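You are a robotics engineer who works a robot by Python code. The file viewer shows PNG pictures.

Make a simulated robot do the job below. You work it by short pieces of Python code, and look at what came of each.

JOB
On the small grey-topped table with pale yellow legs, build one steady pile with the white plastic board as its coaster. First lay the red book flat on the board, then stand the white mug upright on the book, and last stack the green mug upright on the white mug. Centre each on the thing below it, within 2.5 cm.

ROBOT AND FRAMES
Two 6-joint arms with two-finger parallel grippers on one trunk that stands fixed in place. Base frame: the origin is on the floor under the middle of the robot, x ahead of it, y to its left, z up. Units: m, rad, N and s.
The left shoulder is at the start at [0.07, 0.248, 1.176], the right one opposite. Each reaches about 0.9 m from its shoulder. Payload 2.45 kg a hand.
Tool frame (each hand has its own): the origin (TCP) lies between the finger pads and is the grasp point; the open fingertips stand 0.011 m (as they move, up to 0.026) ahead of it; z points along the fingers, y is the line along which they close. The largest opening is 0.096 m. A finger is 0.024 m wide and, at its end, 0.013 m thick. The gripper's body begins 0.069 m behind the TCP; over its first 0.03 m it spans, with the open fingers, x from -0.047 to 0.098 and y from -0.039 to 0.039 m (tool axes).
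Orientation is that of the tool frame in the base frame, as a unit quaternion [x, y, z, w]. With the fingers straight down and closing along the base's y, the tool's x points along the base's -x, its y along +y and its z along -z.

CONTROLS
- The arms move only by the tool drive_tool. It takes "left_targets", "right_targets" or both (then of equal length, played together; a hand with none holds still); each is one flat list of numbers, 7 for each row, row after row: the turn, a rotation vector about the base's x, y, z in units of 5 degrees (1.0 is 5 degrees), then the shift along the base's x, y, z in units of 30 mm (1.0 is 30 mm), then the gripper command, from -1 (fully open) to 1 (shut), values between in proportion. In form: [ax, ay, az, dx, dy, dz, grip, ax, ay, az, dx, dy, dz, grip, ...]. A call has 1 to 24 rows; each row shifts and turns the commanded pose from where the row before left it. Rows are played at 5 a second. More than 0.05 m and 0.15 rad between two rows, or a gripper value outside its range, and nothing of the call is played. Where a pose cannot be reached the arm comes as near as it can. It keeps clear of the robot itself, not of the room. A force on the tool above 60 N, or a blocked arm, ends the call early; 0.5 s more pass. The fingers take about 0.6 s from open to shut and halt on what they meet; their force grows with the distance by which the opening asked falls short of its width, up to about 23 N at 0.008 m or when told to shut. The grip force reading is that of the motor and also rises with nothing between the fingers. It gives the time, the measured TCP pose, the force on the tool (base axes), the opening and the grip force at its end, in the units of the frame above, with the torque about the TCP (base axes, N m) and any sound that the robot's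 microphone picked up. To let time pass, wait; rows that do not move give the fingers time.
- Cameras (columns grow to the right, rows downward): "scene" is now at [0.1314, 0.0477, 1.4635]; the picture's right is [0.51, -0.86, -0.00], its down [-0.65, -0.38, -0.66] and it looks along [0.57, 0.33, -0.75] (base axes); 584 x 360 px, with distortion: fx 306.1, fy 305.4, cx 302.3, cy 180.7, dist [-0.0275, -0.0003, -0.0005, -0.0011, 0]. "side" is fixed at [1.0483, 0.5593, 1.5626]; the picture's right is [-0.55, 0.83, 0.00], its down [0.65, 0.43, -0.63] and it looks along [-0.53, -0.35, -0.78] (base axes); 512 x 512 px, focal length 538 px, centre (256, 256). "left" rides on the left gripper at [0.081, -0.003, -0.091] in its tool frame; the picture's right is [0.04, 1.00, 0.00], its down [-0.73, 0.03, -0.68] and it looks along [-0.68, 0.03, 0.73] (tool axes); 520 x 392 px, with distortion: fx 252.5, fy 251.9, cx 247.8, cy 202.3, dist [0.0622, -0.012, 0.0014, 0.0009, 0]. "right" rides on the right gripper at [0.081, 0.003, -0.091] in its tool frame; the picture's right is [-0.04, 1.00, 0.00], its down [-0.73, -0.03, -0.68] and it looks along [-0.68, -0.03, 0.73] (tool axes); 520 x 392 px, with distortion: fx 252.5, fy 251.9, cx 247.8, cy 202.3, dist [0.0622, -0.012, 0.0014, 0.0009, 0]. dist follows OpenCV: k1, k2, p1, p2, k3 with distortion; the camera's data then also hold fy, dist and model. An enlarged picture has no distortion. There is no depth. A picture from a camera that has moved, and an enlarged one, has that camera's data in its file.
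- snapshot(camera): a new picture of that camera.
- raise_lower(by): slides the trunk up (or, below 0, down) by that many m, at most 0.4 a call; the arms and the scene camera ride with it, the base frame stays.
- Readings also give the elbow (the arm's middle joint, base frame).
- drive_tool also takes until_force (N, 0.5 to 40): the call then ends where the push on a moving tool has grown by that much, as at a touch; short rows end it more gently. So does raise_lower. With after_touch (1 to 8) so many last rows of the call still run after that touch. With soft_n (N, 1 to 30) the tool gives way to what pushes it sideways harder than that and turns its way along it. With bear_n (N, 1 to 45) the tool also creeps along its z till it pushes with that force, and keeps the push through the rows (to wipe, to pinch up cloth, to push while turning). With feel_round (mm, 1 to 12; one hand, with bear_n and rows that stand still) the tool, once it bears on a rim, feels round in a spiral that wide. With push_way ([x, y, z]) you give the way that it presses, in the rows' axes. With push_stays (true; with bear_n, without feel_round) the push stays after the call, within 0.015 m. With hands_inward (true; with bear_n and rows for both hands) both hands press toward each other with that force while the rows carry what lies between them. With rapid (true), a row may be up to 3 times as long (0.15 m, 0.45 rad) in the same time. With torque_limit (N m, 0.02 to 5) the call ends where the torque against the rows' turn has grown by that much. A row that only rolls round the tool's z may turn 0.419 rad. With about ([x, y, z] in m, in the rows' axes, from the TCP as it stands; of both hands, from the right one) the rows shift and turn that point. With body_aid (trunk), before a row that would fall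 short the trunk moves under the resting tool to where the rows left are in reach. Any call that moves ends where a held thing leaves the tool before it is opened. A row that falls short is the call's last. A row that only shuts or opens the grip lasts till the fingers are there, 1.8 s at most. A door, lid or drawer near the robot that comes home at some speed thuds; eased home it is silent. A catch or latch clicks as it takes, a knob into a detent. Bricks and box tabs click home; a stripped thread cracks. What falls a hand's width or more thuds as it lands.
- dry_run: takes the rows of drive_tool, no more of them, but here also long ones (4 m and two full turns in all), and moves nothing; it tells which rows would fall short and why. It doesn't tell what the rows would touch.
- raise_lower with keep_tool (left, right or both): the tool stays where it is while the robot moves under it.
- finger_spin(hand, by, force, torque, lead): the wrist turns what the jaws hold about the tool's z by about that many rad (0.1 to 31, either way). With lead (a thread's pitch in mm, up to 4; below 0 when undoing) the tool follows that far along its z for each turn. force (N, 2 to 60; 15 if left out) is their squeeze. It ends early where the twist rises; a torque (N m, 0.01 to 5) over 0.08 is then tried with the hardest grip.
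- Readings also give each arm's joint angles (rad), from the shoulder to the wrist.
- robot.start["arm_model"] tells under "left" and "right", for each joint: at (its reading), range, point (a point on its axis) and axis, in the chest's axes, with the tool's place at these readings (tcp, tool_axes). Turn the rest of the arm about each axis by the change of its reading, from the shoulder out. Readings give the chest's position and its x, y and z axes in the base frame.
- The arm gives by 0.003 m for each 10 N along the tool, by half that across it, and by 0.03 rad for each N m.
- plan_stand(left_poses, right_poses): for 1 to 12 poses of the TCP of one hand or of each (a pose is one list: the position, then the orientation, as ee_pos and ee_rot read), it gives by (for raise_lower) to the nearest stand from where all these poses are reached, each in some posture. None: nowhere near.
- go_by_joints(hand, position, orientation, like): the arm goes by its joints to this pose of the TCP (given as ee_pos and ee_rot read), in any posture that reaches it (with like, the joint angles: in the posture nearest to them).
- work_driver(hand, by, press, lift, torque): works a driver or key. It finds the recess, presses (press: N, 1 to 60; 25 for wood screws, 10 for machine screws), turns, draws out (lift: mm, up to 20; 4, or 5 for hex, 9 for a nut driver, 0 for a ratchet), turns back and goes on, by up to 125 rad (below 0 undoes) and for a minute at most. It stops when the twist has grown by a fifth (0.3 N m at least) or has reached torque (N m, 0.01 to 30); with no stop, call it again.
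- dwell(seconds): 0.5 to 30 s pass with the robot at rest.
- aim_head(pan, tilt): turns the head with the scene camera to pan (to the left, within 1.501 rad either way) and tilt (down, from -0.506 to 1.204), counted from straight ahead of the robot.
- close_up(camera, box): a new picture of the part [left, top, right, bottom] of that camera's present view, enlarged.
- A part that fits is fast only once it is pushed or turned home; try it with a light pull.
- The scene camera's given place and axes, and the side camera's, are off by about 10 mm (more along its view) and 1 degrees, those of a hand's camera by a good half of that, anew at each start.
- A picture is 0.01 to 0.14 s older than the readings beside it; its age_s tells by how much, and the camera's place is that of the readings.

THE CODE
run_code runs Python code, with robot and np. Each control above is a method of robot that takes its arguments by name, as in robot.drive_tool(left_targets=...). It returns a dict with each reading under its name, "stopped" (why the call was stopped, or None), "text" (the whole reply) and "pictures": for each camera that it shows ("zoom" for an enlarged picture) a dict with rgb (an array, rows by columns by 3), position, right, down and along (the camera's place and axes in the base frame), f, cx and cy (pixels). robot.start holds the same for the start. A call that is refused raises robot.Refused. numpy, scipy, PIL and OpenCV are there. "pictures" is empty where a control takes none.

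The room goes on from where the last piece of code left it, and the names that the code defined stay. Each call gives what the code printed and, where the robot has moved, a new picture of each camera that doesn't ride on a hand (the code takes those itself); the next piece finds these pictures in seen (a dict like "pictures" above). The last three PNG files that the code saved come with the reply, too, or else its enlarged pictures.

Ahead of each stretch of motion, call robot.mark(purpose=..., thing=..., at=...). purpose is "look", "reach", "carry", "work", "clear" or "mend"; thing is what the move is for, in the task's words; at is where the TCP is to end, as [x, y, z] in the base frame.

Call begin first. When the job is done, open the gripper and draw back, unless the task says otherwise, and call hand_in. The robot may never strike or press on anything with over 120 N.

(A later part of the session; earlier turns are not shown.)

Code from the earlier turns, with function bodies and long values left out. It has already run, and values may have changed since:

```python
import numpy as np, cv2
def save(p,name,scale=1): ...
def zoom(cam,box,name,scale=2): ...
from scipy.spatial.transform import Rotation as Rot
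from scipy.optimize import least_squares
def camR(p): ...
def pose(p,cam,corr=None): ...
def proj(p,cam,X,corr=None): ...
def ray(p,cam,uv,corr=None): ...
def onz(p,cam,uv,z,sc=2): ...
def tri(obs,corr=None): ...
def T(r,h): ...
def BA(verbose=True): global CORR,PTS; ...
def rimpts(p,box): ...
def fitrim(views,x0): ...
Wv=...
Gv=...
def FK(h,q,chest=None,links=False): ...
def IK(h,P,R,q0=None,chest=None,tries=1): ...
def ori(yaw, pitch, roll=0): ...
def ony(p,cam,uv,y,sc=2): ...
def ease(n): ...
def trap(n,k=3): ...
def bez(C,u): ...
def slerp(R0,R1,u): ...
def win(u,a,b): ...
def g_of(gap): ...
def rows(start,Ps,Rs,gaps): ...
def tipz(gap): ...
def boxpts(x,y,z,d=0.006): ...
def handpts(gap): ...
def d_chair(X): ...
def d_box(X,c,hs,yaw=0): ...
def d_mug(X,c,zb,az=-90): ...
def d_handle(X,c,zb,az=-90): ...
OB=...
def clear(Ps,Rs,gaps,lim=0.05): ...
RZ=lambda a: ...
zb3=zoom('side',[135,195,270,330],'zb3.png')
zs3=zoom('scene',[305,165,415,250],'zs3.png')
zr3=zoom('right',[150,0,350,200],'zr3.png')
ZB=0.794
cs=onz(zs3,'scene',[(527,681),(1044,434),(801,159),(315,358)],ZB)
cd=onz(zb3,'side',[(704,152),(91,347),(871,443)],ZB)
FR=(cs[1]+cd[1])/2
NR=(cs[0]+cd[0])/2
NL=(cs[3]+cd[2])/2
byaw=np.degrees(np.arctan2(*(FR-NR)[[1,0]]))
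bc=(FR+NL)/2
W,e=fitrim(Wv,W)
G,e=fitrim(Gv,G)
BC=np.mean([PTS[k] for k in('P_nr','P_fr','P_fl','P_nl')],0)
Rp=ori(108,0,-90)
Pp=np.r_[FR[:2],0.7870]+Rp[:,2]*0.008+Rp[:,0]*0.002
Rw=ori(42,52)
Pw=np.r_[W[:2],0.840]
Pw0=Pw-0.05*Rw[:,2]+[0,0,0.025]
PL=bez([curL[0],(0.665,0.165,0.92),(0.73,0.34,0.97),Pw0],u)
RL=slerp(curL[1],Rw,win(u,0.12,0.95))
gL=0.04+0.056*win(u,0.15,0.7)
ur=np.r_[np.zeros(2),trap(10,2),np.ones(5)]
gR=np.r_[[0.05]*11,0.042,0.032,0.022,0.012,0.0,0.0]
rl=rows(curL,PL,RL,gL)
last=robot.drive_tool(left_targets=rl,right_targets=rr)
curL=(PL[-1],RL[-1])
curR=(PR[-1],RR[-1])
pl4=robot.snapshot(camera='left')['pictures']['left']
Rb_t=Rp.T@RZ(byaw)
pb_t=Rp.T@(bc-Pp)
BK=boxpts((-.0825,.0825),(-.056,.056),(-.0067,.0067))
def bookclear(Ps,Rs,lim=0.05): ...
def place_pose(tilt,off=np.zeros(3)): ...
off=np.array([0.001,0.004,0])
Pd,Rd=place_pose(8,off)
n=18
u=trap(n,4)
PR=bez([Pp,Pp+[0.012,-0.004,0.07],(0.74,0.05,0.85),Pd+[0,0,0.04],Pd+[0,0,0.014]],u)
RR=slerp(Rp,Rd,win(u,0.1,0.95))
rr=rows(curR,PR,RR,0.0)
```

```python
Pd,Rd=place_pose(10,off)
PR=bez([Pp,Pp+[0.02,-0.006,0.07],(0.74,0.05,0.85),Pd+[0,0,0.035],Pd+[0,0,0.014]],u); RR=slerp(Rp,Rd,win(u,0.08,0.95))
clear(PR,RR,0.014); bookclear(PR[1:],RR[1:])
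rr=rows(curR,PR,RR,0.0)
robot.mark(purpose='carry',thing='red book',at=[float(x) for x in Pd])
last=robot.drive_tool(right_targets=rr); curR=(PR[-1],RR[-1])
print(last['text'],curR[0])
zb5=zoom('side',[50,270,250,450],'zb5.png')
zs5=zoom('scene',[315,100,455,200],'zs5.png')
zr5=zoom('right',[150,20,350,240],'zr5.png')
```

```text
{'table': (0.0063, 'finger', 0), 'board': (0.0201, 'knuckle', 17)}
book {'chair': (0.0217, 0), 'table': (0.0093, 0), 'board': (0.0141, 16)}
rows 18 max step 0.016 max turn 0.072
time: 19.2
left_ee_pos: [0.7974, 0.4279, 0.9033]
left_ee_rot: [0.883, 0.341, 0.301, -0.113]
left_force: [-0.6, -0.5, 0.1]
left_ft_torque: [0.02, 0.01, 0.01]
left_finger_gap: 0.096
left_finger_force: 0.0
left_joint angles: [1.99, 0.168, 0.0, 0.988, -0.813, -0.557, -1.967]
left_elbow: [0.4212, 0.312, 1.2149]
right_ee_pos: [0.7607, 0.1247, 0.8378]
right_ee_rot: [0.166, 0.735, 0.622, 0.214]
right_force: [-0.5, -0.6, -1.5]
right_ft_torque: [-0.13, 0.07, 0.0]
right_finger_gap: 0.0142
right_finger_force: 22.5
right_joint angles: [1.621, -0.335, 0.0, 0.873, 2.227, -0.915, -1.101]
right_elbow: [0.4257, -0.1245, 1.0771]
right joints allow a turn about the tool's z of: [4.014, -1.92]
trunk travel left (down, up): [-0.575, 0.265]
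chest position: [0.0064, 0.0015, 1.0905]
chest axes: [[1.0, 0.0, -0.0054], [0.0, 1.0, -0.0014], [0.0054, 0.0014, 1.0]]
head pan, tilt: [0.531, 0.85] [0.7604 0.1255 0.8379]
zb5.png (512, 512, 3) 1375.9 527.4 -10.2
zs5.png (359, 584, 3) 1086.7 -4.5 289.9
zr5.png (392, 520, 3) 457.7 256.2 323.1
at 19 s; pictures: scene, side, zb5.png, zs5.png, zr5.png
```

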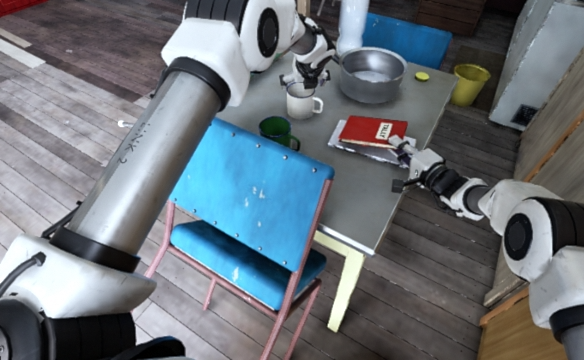

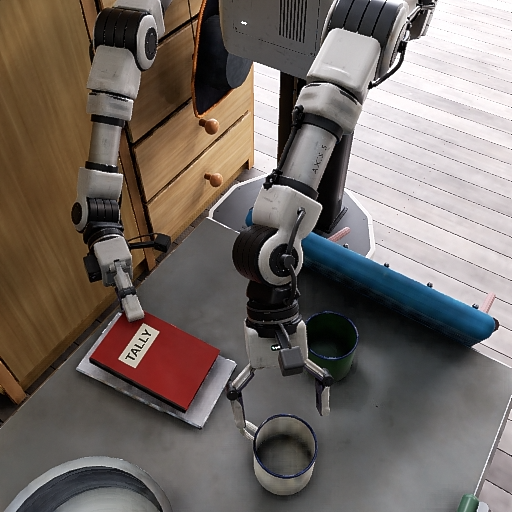

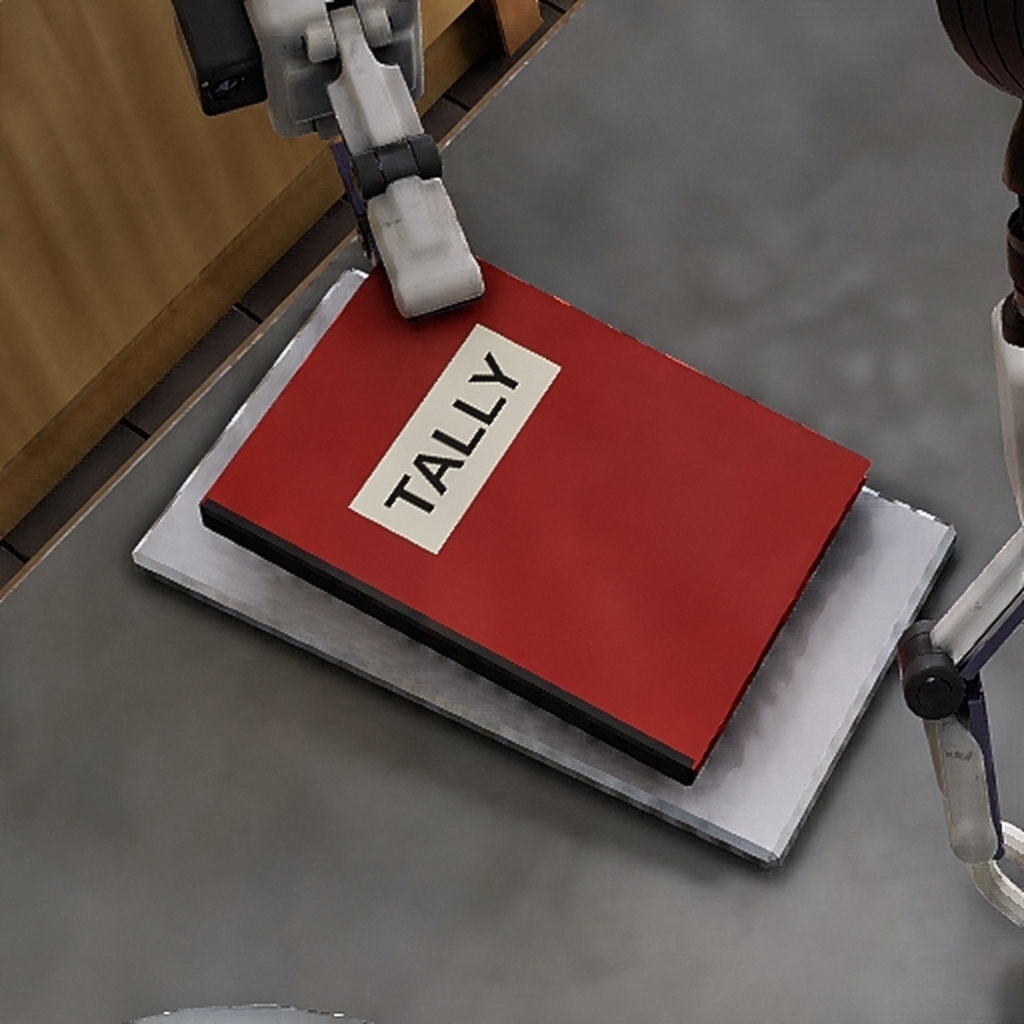

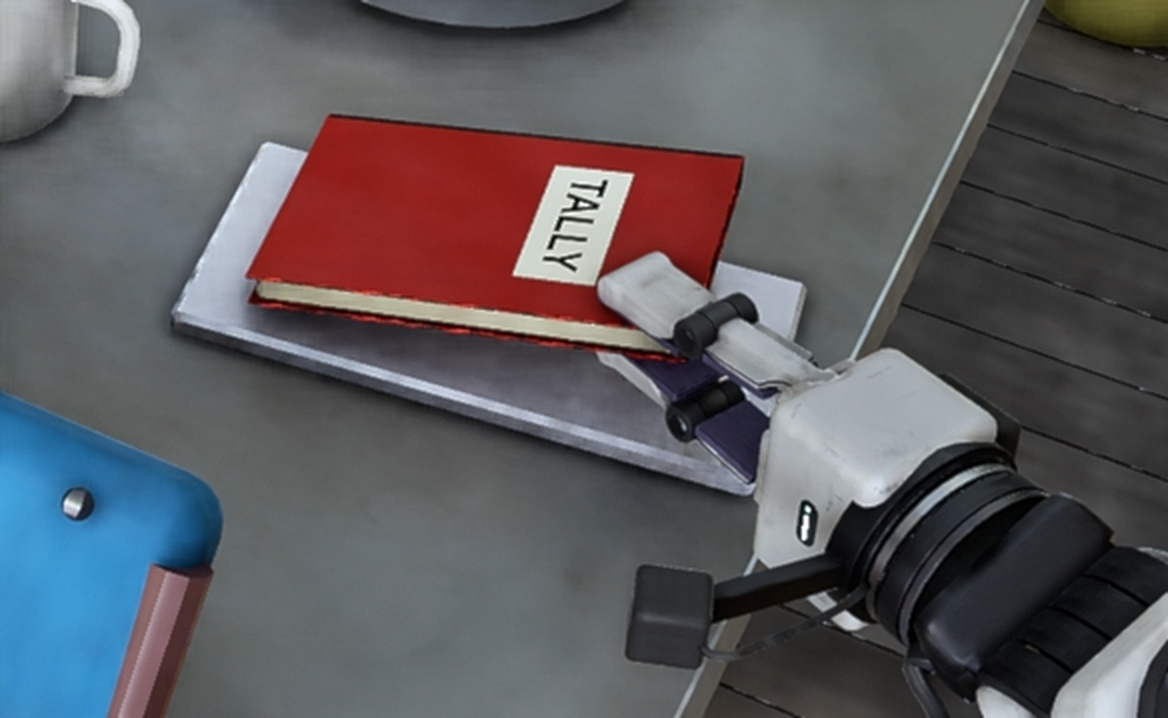

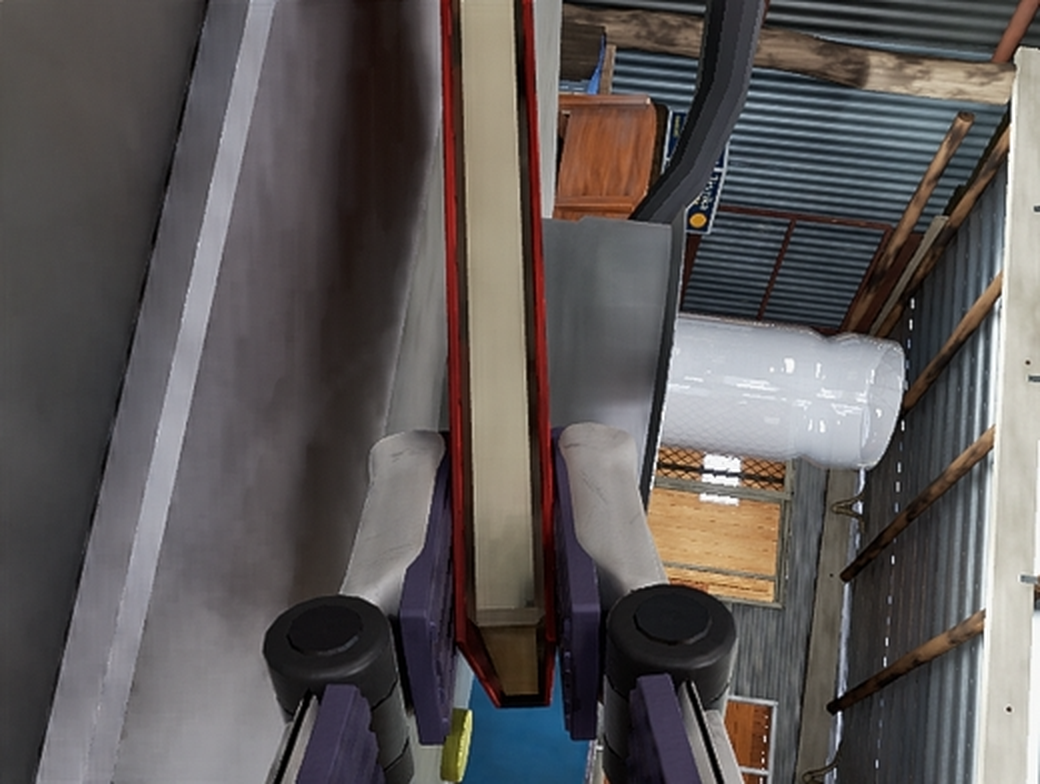

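```python
meas=[tri([(zb5,'side',a),(zs5,'scene',b)]) for a,b in[((870,464),(246,277)),((696,765),(328,114)),((200,503),(745,156))]]
pred=(np.array([[-.0825,-.055,.0067],[-.0825,.055,.0067],[.0825,.055,.0067]])@Rb_t.T+pb_t)@curR[1].T+curR[0]
print(np.array(meas)-pred)
def Ct(gap): return np.array([-0.002,-gap/2,tipz(gap)-0.035])
C0=Pd+Rd@Ct(0.0142); print('corner',C0)
yaw=np.degrees(np.arctan2(Rd[1,2],Rd[0,2]));print(yaw)
for pitch in(36,38,40,42):
  for yw in(58,61,64):
    R=ori(yw,pitch,-90);P=np.r_[C0[:2],0.790+0.0025+0.035*np.sin(np.radians(pitch))+0.013*np.cos(np.radians(pitch))]-R@Ct(0.046)
    q,e=IK('right',P,R,last['right_joint angles'],1.0905);print(pitch,yw,P,q.round(3),round(e,4))
```

```text
[[-0.001  -0.0011 -0.002 ]
 [-0.0033 -0.001  -0.0006]
 [-0.0019 -0.0012 -0.0002]]
corner [0.7582 0.1167 0.8182]
58.220708908424285
36 58 [0.7677 0.1358 0.8366] [ 1.716 -0.392  0.     0.737  1.395 -0.538 -0.148] 0.0
36 61 [0.7667 0.1362 0.8366] [ 1.692 -0.38   0.     0.686  1.326 -0.589 -0.119] 0.0
36 64 [0.7657 0.1367 0.8366] [ 1.664 -0.368  0.     0.625  1.257 -0.644 -0.087] 0.0
38 58 [0.768  0.1361 0.8365] [ 1.712 -0.396  0.     0.707  1.284 -0.537 -0.039] 0.0
38 61 [0.7669 0.1366 0.8365] [ 1.688 -0.384  0.     0.656  1.225 -0.591 -0.019] 0.0
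38 64 [0.7659 0.137  0.8365] [ 1.658 -0.372  0.     0.593  1.164 -0.648  0.004] 0.0
40 58 [0.7682 0.1365 0.8364] [ 1.705 -0.399  0.     0.673  1.17  -0.543  0.074] 0.0
40 61 [0.7671 0.137  0.8364] [ 1.68  -0.387  0.     0.62   1.121 -0.599  0.083] 0.0
40 64 [0.7661 0.1374 0.8364] [ 1.649 -0.376  0.     0.554  1.068 -0.659  0.098] 0.0
42 58 [0.7684 0.1368 0.8363] [ 1.695 -0.401  0.     0.631  1.053 -0.559  0.188] 0.0003
42 61 [0.7673 0.1373 0.8363] [ 1.669 -0.391  0.     0.578  1.015 -0.614  0.186] 0.0
42 64 [0.7662 0.1378 0.8363] [ 1.636 -0.38   0.     0.507  0.968 -0.677  0.194] 0.0
at 19 s; pictures: none, as the robot has not moved
```

```python
R40=ori(60.5,40,-90); dh=np.array([np.cos(np.radians(60.5)),np.sin(np.radians(60.5)),0])
Pd2=Pd+[0.001,0.0,0.0012]
PR=list(bez([curR[0],Pd2],trap(4,1))); RR=[Rd]*4; gR=[0.0]*4
PR+=[Pd2,Pd2+[0,0,0.001]]; RR+=[Rd]*2; gR+=[0.016,0.021]
Ca=PR[-1]+Rd@Ct(0.021); Cb=np.r_[Ca[:2],0.8255]
for x in trap(8,2):
    R=slerp(Rd,R40,[x])[0]; g=0.021+(0.046-0.021)*min(1,x*1.25)
    PR.append(Ca+(Cb-Ca)*x-R@Ct(g));RR.append(R);gR.append(g)
Pe=PR[-1]
for x in trap(5,1):
    PR.append(Pe-dh*0.016*x);RR.append(R40);gR.append(0.046)
for i in(3,5,7,9,11,13,18): clear([PR[i]],[RR[i]],max(gR[i],0.014))
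rr=rows(curR,PR,RR,gR)
print(robot.dry_run(right_targets=rr)['text'])
```

```text
{'table': (0.0115, 'body', 0), 'board': (0.0073, 'knuckle', 0)}
{'table': (0.0125, 'body', 0), 'board': (0.0048, 'knuckle', 0)}
{'table': (0.0161, 'knuckle', 0), 'board': (0.0066, 'finger', 0)}
{'table': (0.0142, 'finger', 0), 'board': (0.0044, 'finger', 0)}
{'table': (0.013, 'finger', 0), 'board': (0.0032, 'finger', 0)}
{'table': (0.0128, 'finger', 0), 'board': (0.003, 'finger', 0)}
{'table': (0.0128, 'finger', 0), 'board': (0.003, 'finger', 0)}
rows 19 max step 0.0043 max turn 0.095
every row is in reach
at 19 s; pictures: scene, side
```

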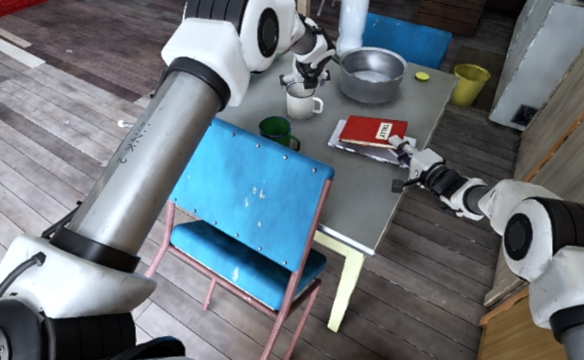

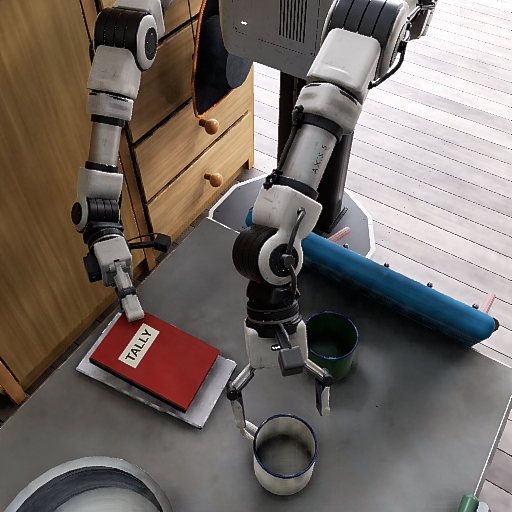

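```python
robot.mark(purpose='carry',thing='red book',at=[float(x) for x in PR[-1]])
last=robot.drive_tool(right_targets=rr); curR=(PR[-1],RR[-1])
print(last['text'],curR[0])
zb6=zoom('side',[50,270,250,450],'zb6.png')
zs6=zoom('scene',[315,100,455,200],'zs6.png')
zr6=zoom('right',[150,20,350,240],'zr6.png')
```

```text
time: 23.9
left_ee_pos: [0.7974, 0.4279, 0.9033]
left_ee_rot: [0.883, 0.341, 0.301, -0.113]
left_force: [-0.4, -0.9, 0.0]
left_ft_torque: [0.02, 0.0, -0.03]
left_finger_gap: 0.096
left_finger_force: 0.0
left_joint angles: [1.99, 0.168, 0.0, 0.986, -0.813, -0.557, -1.967]
left_elbow: [0.4212, 0.312, 1.2149]
right_ee_pos: [0.7595, 0.1212, 0.8365]
right_ee_rot: [0.231, 0.876, 0.41, 0.107]
right_force: [-0.7, -0.4, -1.4]
right_ft_torque: [-0.02, 0.0, 0.01]
right_finger_gap: 0.0459
right_finger_force: 0.5
right_joint angles: [1.754, -0.382, 0.0, 0.775, 1.281, -0.581, -0.082]
right_elbow: [0.4196, -0.1058, 1.1225]
right joints allow a turn about the tool's z of: [2.967, -2.967]
trunk travel left (down, up): [-0.575, 0.265]
chest position: [0.0053, 0.0011, 1.0908]
chest axes: [[1.0, 0.0, -0.0054], [0.0, 1.0, -0.0014], [0.0054, 0.0014, 1.0]]
head pan, tilt: [0.531, 0.85] [0.7605 0.1224 0.837 ]
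zb6.png (512, 512, 3) 1375.9 527.4 -10.2
zs6.png (359, 584, 3) 1086.7 -4.5 289.9
zr6.png (392, 520, 3) 457.7 256.2 323.1
at 24 s; pictures: scene, side, zb6.png, zs6.png, zr6.png
```

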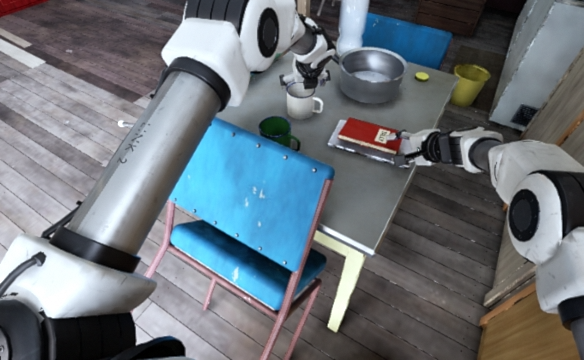

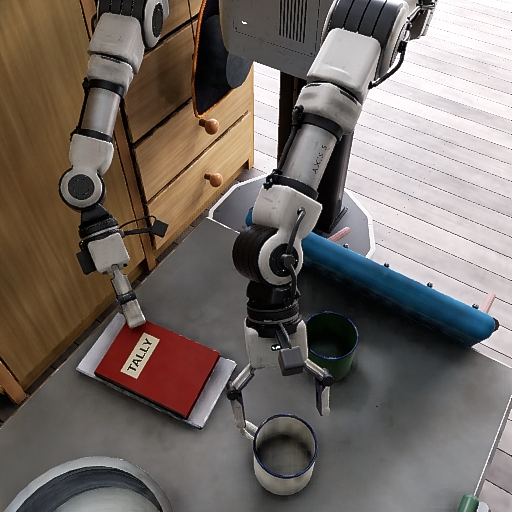

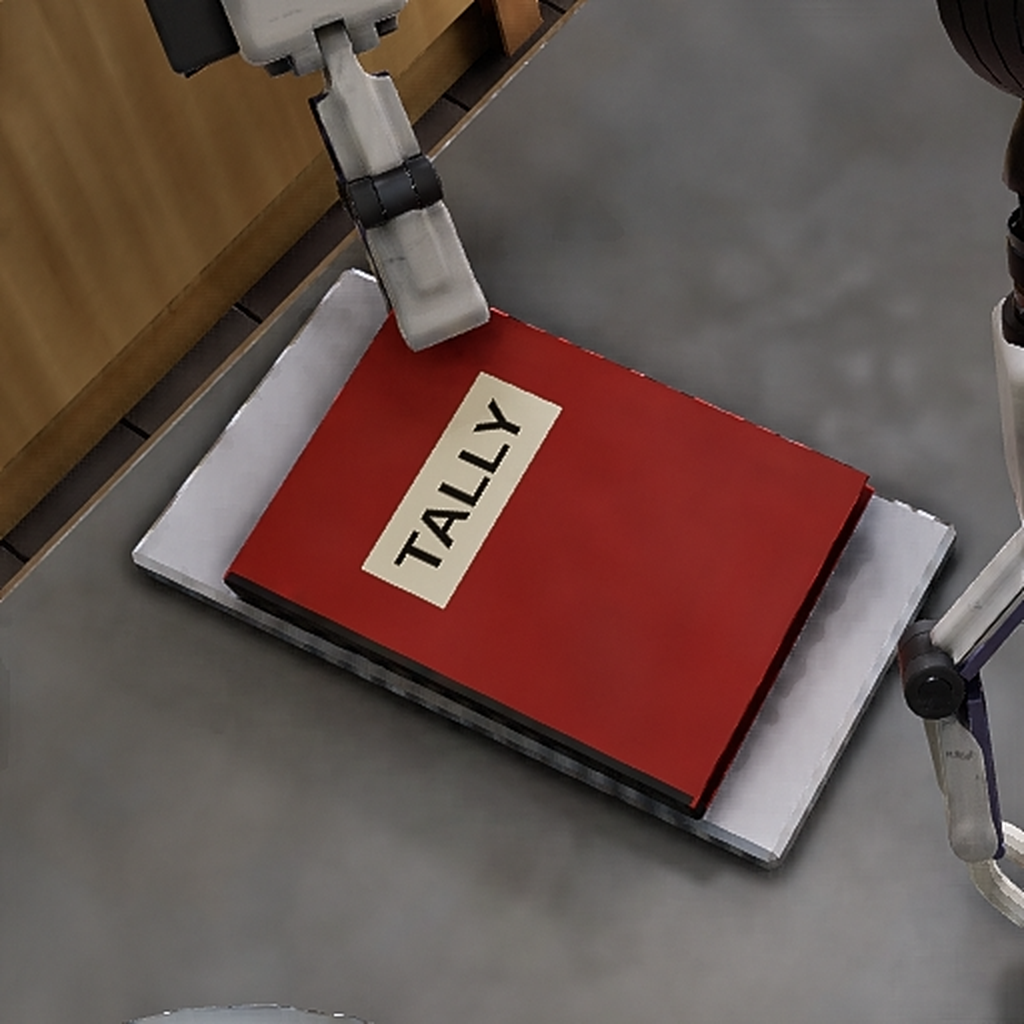

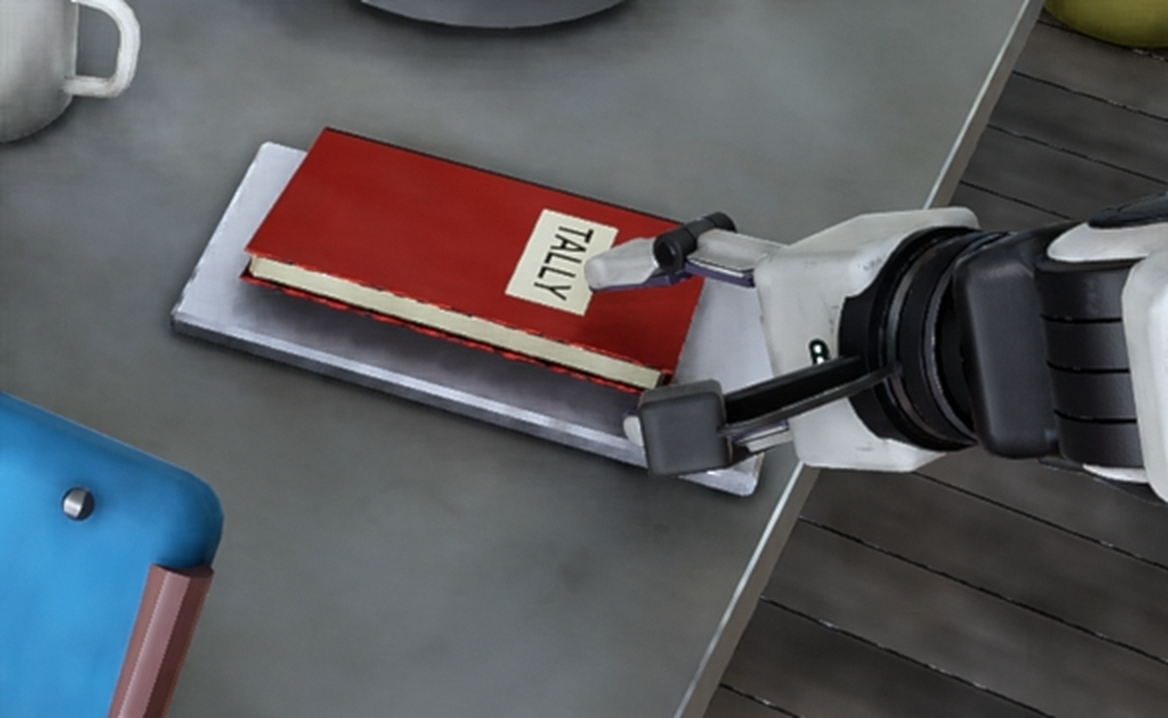

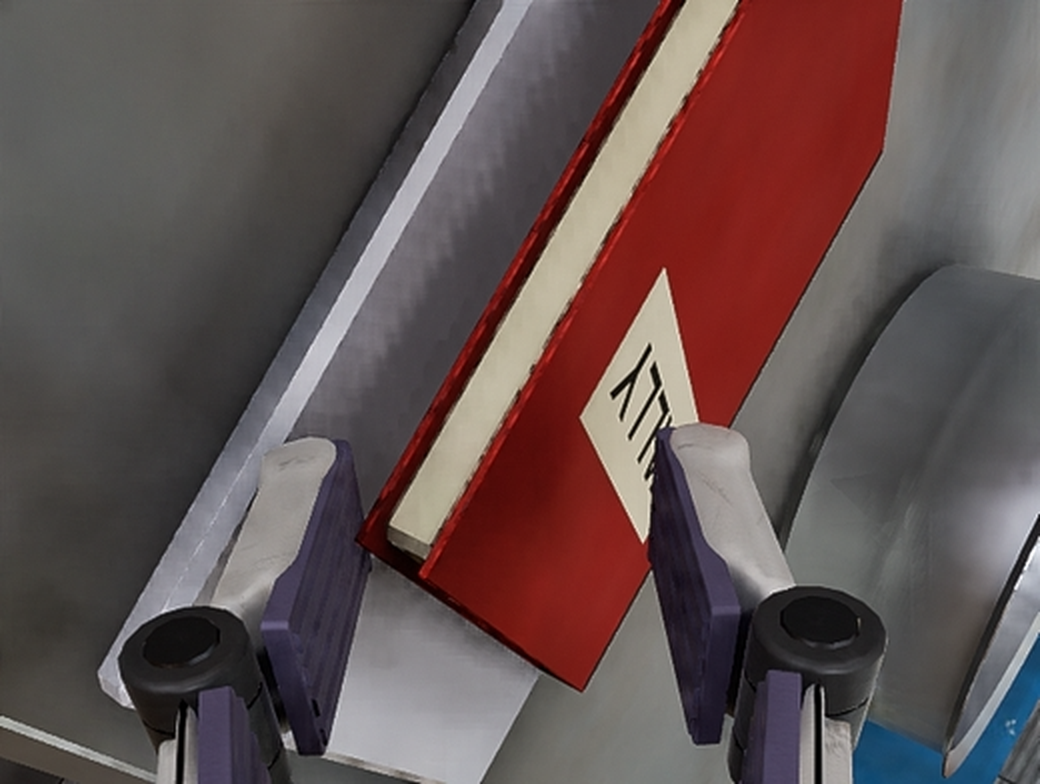

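```python
zl6=zoom('left',[160,50,340,230],'zl6.png')
rp=rimpts(zl6,(200,30,840,720))
def fitrim_r(views,x0,r=0.0409):
    def res(x):
        return np.concatenate([(np.linalg.norm(onz(p,c,uv,x[2],1)[:,:2]-x[:2],axis=1)-r)*np.sqrt(1000/len(uv)) for p,c,uv in views])
    o=least_squares(res,x0[:3],loss='soft_l1',f_scale=0.002); return o.x,np.std(o.fun)
print(len(rp),fitrim_r([(zl6,'left',rp)],W),W, np.array(last['left_ee_pos'])-curL[0])
print('handle',onz(zl6,'left',[(800,700)],0.848))
```

```text
zl6.png (392, 520, 3) 556.4 255.4 330.4
8505 (array([0.8208, 0.4493, 0.8608]), np.float64(0.0002741717809800924)) [0.8204 0.4495 0.862  0.0409] [-0.0002 -0.001  -0.0011]
handle [0.8168 0.3838 0.848 ]
at 24 s; pictures: zl6.png
```

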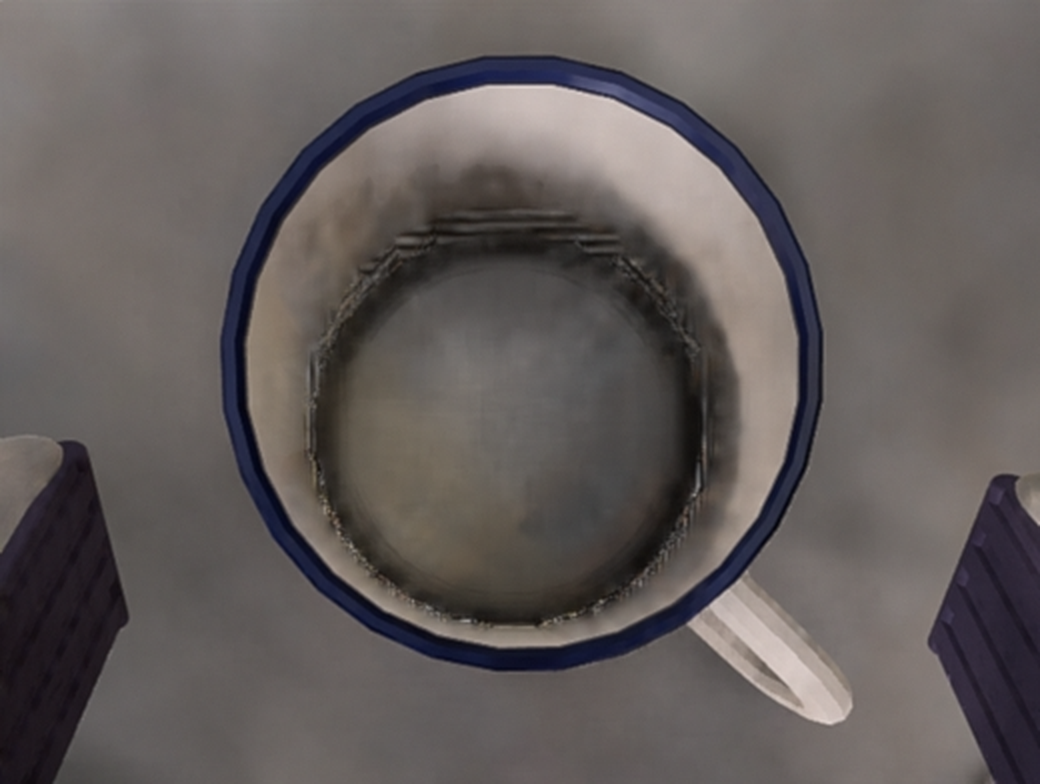

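```python
P1=curR[0]-dh*0.016+[0,0,-0.0015]
PR=[curR[0]+(P1-curR[0])*x for x in(0.12,0.3,0.5,0.72,1.0)]
Pk=np.array([0.67,-0.04,0.91])
uu=trap(8,2)
PR+=list(bez([P1,P1-dh*0.05+[0,0,0.012],Pk],uu)); RR=[R40]*len(PR); gR=np.r_[[0.046]*5,0.046+0.05*win(uu,0.45,1)]
clear(PR,RR,gR)
rr=rows(curR,PR,RR,gR)
d=robot.dry_run(right_targets=rr)['text'];print(d)
if 'every row' in d:
    robot.mark(purpose='clear',thing='red book',at=[float(x) for x in Pk])
    last=robot.drive_tool(right_targets=rr); curR=(PR[-1],RR[-1])
    print(last['text'],curR[0])
    zb7=zoom('side',[50,270,250,450],'zb7.png')
    zs7=zoom('scene',[315,100,455,200],'zs7.png')
```

```text
{'table': (0.0113, 'finger', 4), 'board': (0.0015, 'finger', 4)}
rows 13 max step 0.031 max turn 0.0
every row is in reach
time: 27.6
left_ee_pos: [0.7976, 0.4281, 0.9028]
left_ee_rot: [0.884, 0.34, 0.302, -0.112]
left_force: [0.7, 0.2, 0.4]
left_ft_torque: [0.0, -0.03, 0.04]
left_finger_gap: 0.096
left_finger_force: 0.1
left_joint angles: [1.99, 0.168, 0.0, 0.984, -0.81, -0.557, -1.97]
left_elbow: [0.4212, 0.312, 1.2149]
right_ee_pos: [0.6691, -0.0411, 0.9103]
right_ee_rot: [0.231, 0.877, 0.408, 0.108]
right_force: [-1.2, 0.3, -0.5]
right_ft_torque: [-0.01, -0.01, -0.04]
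right_finger_gap: 0.0959
right_finger_force: 0.1
right_joint angles: [2.208, -0.175, 0.0, 1.607, 1.674, -0.738, -0.754]
right_elbow: [0.387, -0.1801, 1.2857]
right joints allow a turn about the tool's z of: [3.665, -2.269]
trunk travel left (down, up): [-0.575, 0.265]
chest position: [0.0052, 0.0006, 1.0907]
chest axes: [[1.0, 0.0, -0.0051], [0.0, 1.0, -0.0009], [0.0051, 0.0009, 1.0]]
head pan, tilt: [0.531, 0.85] [ 0.67 -0.04  0.91]
zb7.png (512, 512, 3) 1375.9 527.4 -10.2
zs7.png (359, 584, 3) 1086.7 -4.5 289.9
at 28 s; pictures: scene, side, zb7.png, zs7.png
```

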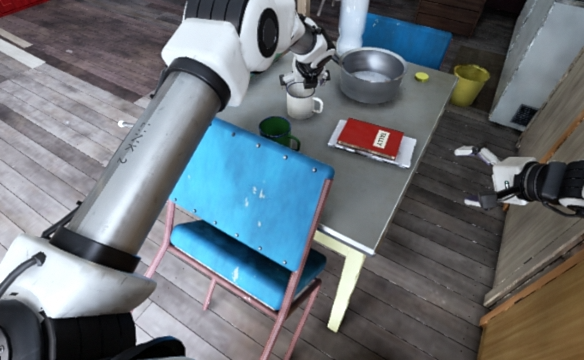

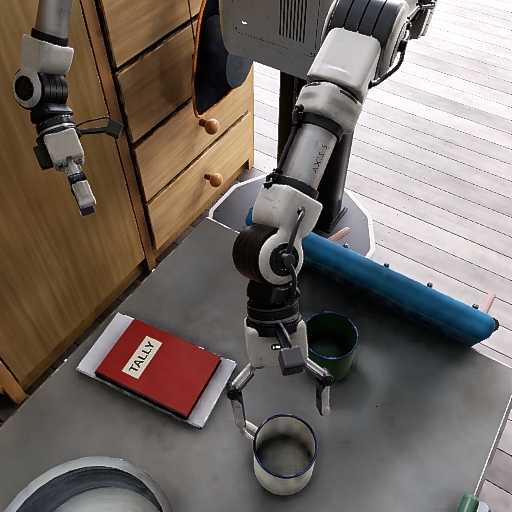

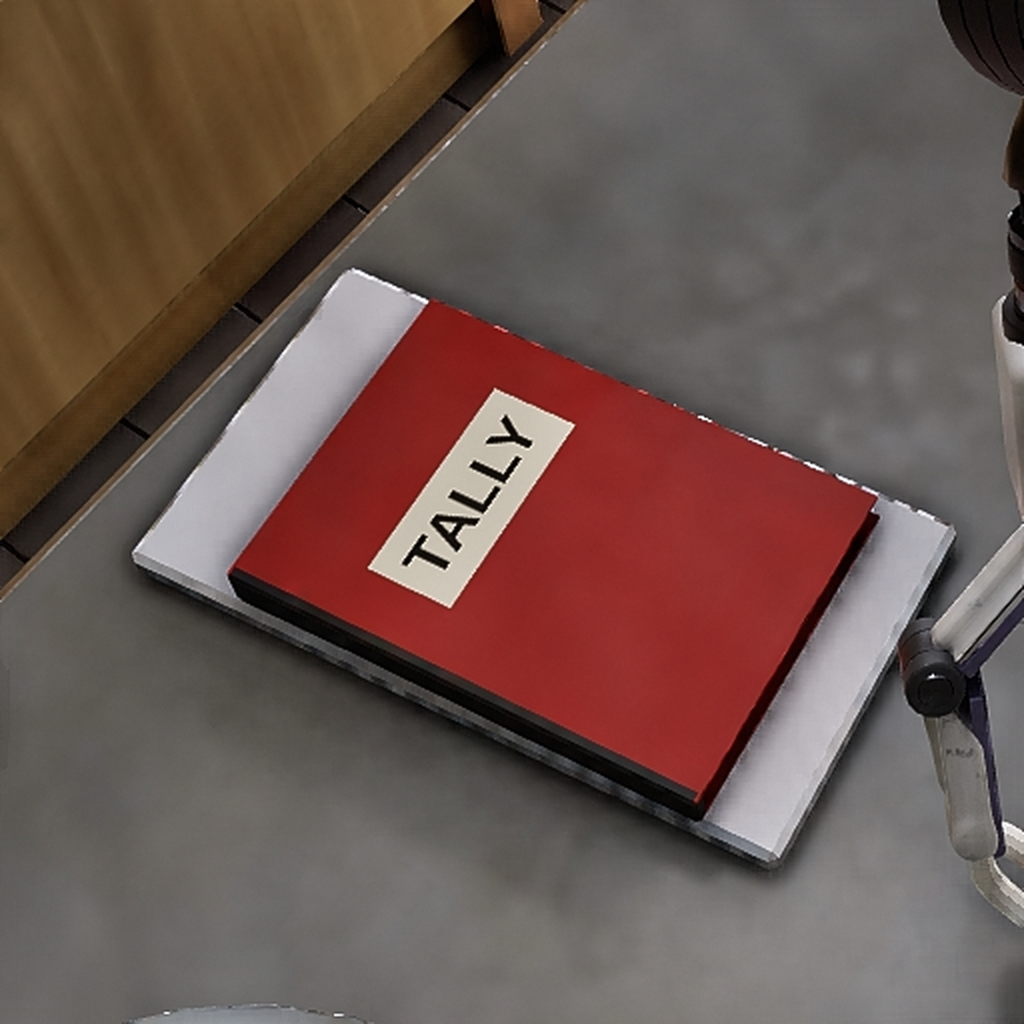

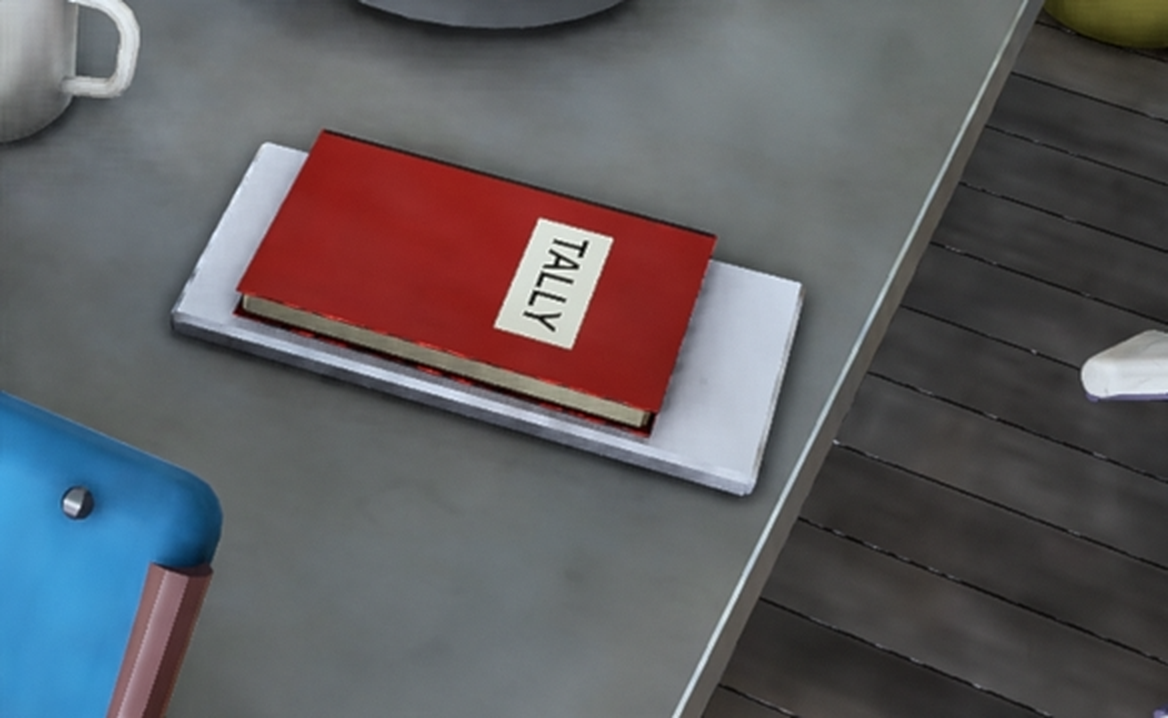

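```python
cn=np.array([tri([(zb7,'side',a),(zs7,'scene',b)]) for a,b in[((878,496),(236,290)),((701,796),(321,129)),((228,572),(717,235)),((431,299),(657,412))]])
BKC=cn.mean(0);print(cn,BKC,BKC-BC)
Pw=np.array([0.8207,0.4499,0.8405])
uu=trap(8,2)
PL=list(bez([curL[0],Pw],uu))+[Pw]*2; RL=[Rw]*10; gL=[0.096]*8+[0.082,0.066]
clear(PL,RL,np.maximum(gL,0.082))
rl=rows(curL,PL,RL,gL)
d=robot.dry_run(left_targets=rl)['text'];print(d)
if 'every row' in d and np.linalg.norm((BKC-BC)[:2])<0.015:
    robot.mark(purpose='reach',thing='white mug',at=[float(x) for x in Pw])
    last=robot.drive_tool(left_targets=rl); curL=(PL[-1],RL[-1])
    print(last['text'],curL[0])
    st8=last
    zl8=zoom('left',[110,60,400,320],'zl8.png')
    zw8=zoom('side',[215,380,345,510],'zw8.png')
```

```text
[[0.7367 0.2832 0.8042]
 [0.8438 0.2972 0.8055]
 [0.866  0.133  0.805 ]
 [0.7578 0.1195 0.8048]] [0.8011 0.2082 0.8049] [0.0011 0.0086 0.0148]
{'table': (0.0395, 'finger', 8), 'white': (-0.0016, 'finger', 9), 'whandle': (0.0045, 'knuckle', 8)}
rows 10 max step 0.0119 max turn 0.0
every row is in reach
time: 30.5
left_ee_pos: [0.8211, 0.451, 0.8389]
left_ee_rot: [0.882, 0.341, 0.304, -0.113]
left_force: [1.1, 1.5, 1.4]
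left_mean force: [-0.06, 0.67, 1.54]
left_ft_torque: [0.09, 0.0, 0.0]
left_finger_gap: 0.0824
left_finger_force: 22.2
left_joint angles: [1.761, 0.185, 0.0, 0.693, -0.686, -0.574, -2.105]
left_elbow: [0.4387, 0.3194, 1.1272]
right_ee_pos: [0.6689, -0.0411, 0.9101]
right_ee_rot: [0.231, 0.877, 0.408, 0.108]
right_force: [-0.1, -0.1, -0.1]
right_mean force: [-0.3, 0.14, -0.1]
right_ft_torque: [-0.02, -0.01, -0.01]
right_finger_gap: 0.0959
right_finger_force: 0.1
right_joint angles: [2.206, -0.175, 0.0, 1.609, 1.674, -0.738, -0.756]
right_elbow: [0.387, -0.1801, 1.2857]
left joints allow a turn about the tool's z of: [0.873, -5.061]
trunk travel left (down, up): [-0.575, 0.265]
chest position: [0.0051, 0.0007, 1.0908]
chest axes: [[1.0, 0.0001, -0.0049], [-0.0001, 1.0, -0.0009], [0.0049, 0.0009, 1.0]]
head pan, tilt: [0.531, 0.85] [0.8207 0.4499 0.8405]
zl8.png (392, 520, 3) 385.3 249.7 214.1
zw8.png (512, 512, 3) 2116.8 161.5 -488.4
at 31 s; pictures: scene, side, zl8.png, zw8.png
```

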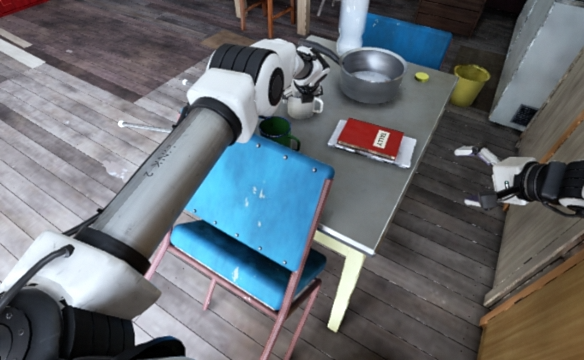

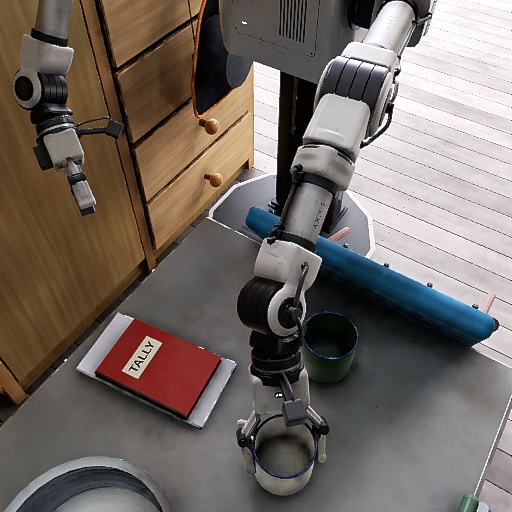

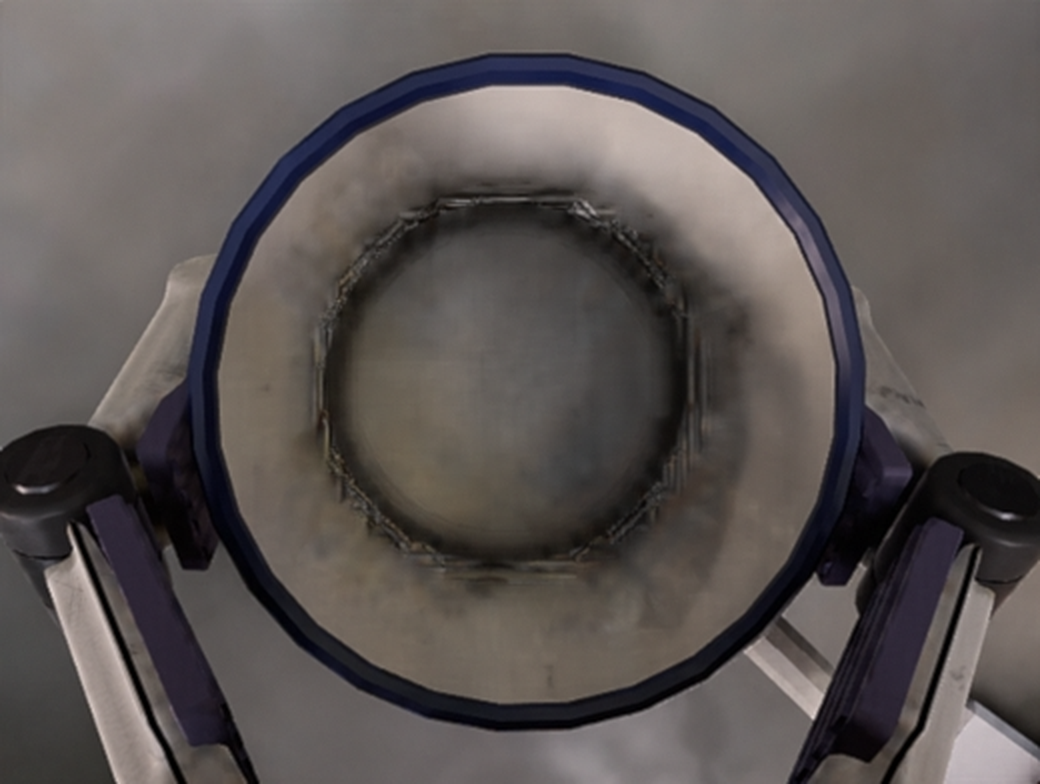

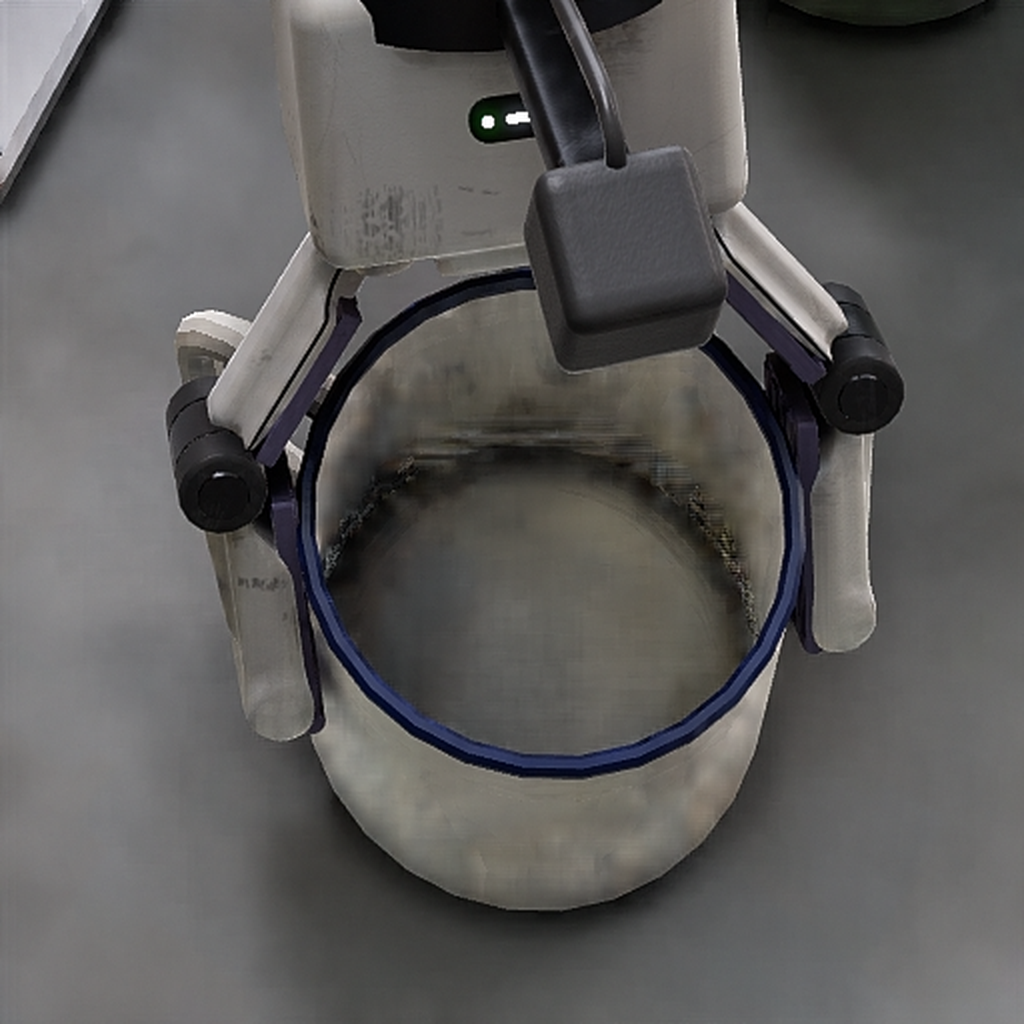

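```python
rim8=fitrim_r([(zl8,'left',rimpts(zl8,(170,30,880,740)))],W);print(rim8)
Pt=np.array([0.8010,0.2068,0.8642])
n=14;u=trap(n,4)
PL=bez([curL[0],curL[0]+[0,0,0.075],(0.803,0.22,0.935),Pt+[0,0,0.008]],u); RL=[Rw]*n
print(PL[:,1:].T)
clear(PL[3:],RL[3:],0.082)
rl=rows(curL,PL,RL,0.066)
d=robot.dry_run(left_targets=rl)['text'];print(d)
if 'every row' in d:
    robot.mark(purpose='carry',thing='white mug',at=[float(x) for x in Pt])
    last=robot.drive_tool(left_targets=rl); curL=(PL[-1],RL[-1])
    print(last['stopped'],last['left_ee_pos'],last['left_force'],last['left_finger_gap'])
    if not last['stopped'] and last['left_finger_gap']>0.078:
        PL=[curL[0]-[0,0,0.002*k] for k in range(1,7)]
        last=robot.drive_tool(left_targets=rows(curL,PL,[Rw]*6,0.066),until_force=3.5)
        print(last['text'])
    zl9=zoom('left',[110,60,400,320],'zl9.png')
    zw9=zoom('side',[50,250,250,450],'zw9.png')
    pr9=robot.snapshot(camera='right')['pictures']['right']; save(pr9,'r9.png',2)
```

```text
(array([0.8219, 0.4489, 0.8631]), np.float64(0.0003463602488613655))
[[0.4494 0.4459 0.4356 0.4172 0.3911 0.3637 0.3355 0.3071 0.2786 0.2505 0.229  0.2151 0.2086 0.2068]
 [0.8462 0.857  0.8707 0.8841 0.8955 0.9031 0.9078 0.9097 0.9088 0.9043 0.8967 0.8869 0.8776 0.8722]]
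{'white': (-0.0002, 'finger', 0), 'whandle': (0.0235, 'finger', 0)}
rows 14 max step 0.0286 max turn 0.0
every row is in reach
stopped in row 9 (left hand): the held thing left the tool; the commanded pose is now the measured one [0.8069, 0.3067, 0.9078] [0.2, 0.5, -0.6] 0.0663
zl9.png (392, 520, 3) 385.3 249.7 214.1
zw9.png (512, 512, 3) 1375.9 527.4 15.4
at 33 s; pictures: scene, side, zl9.png, zw9.png, r9.png
```

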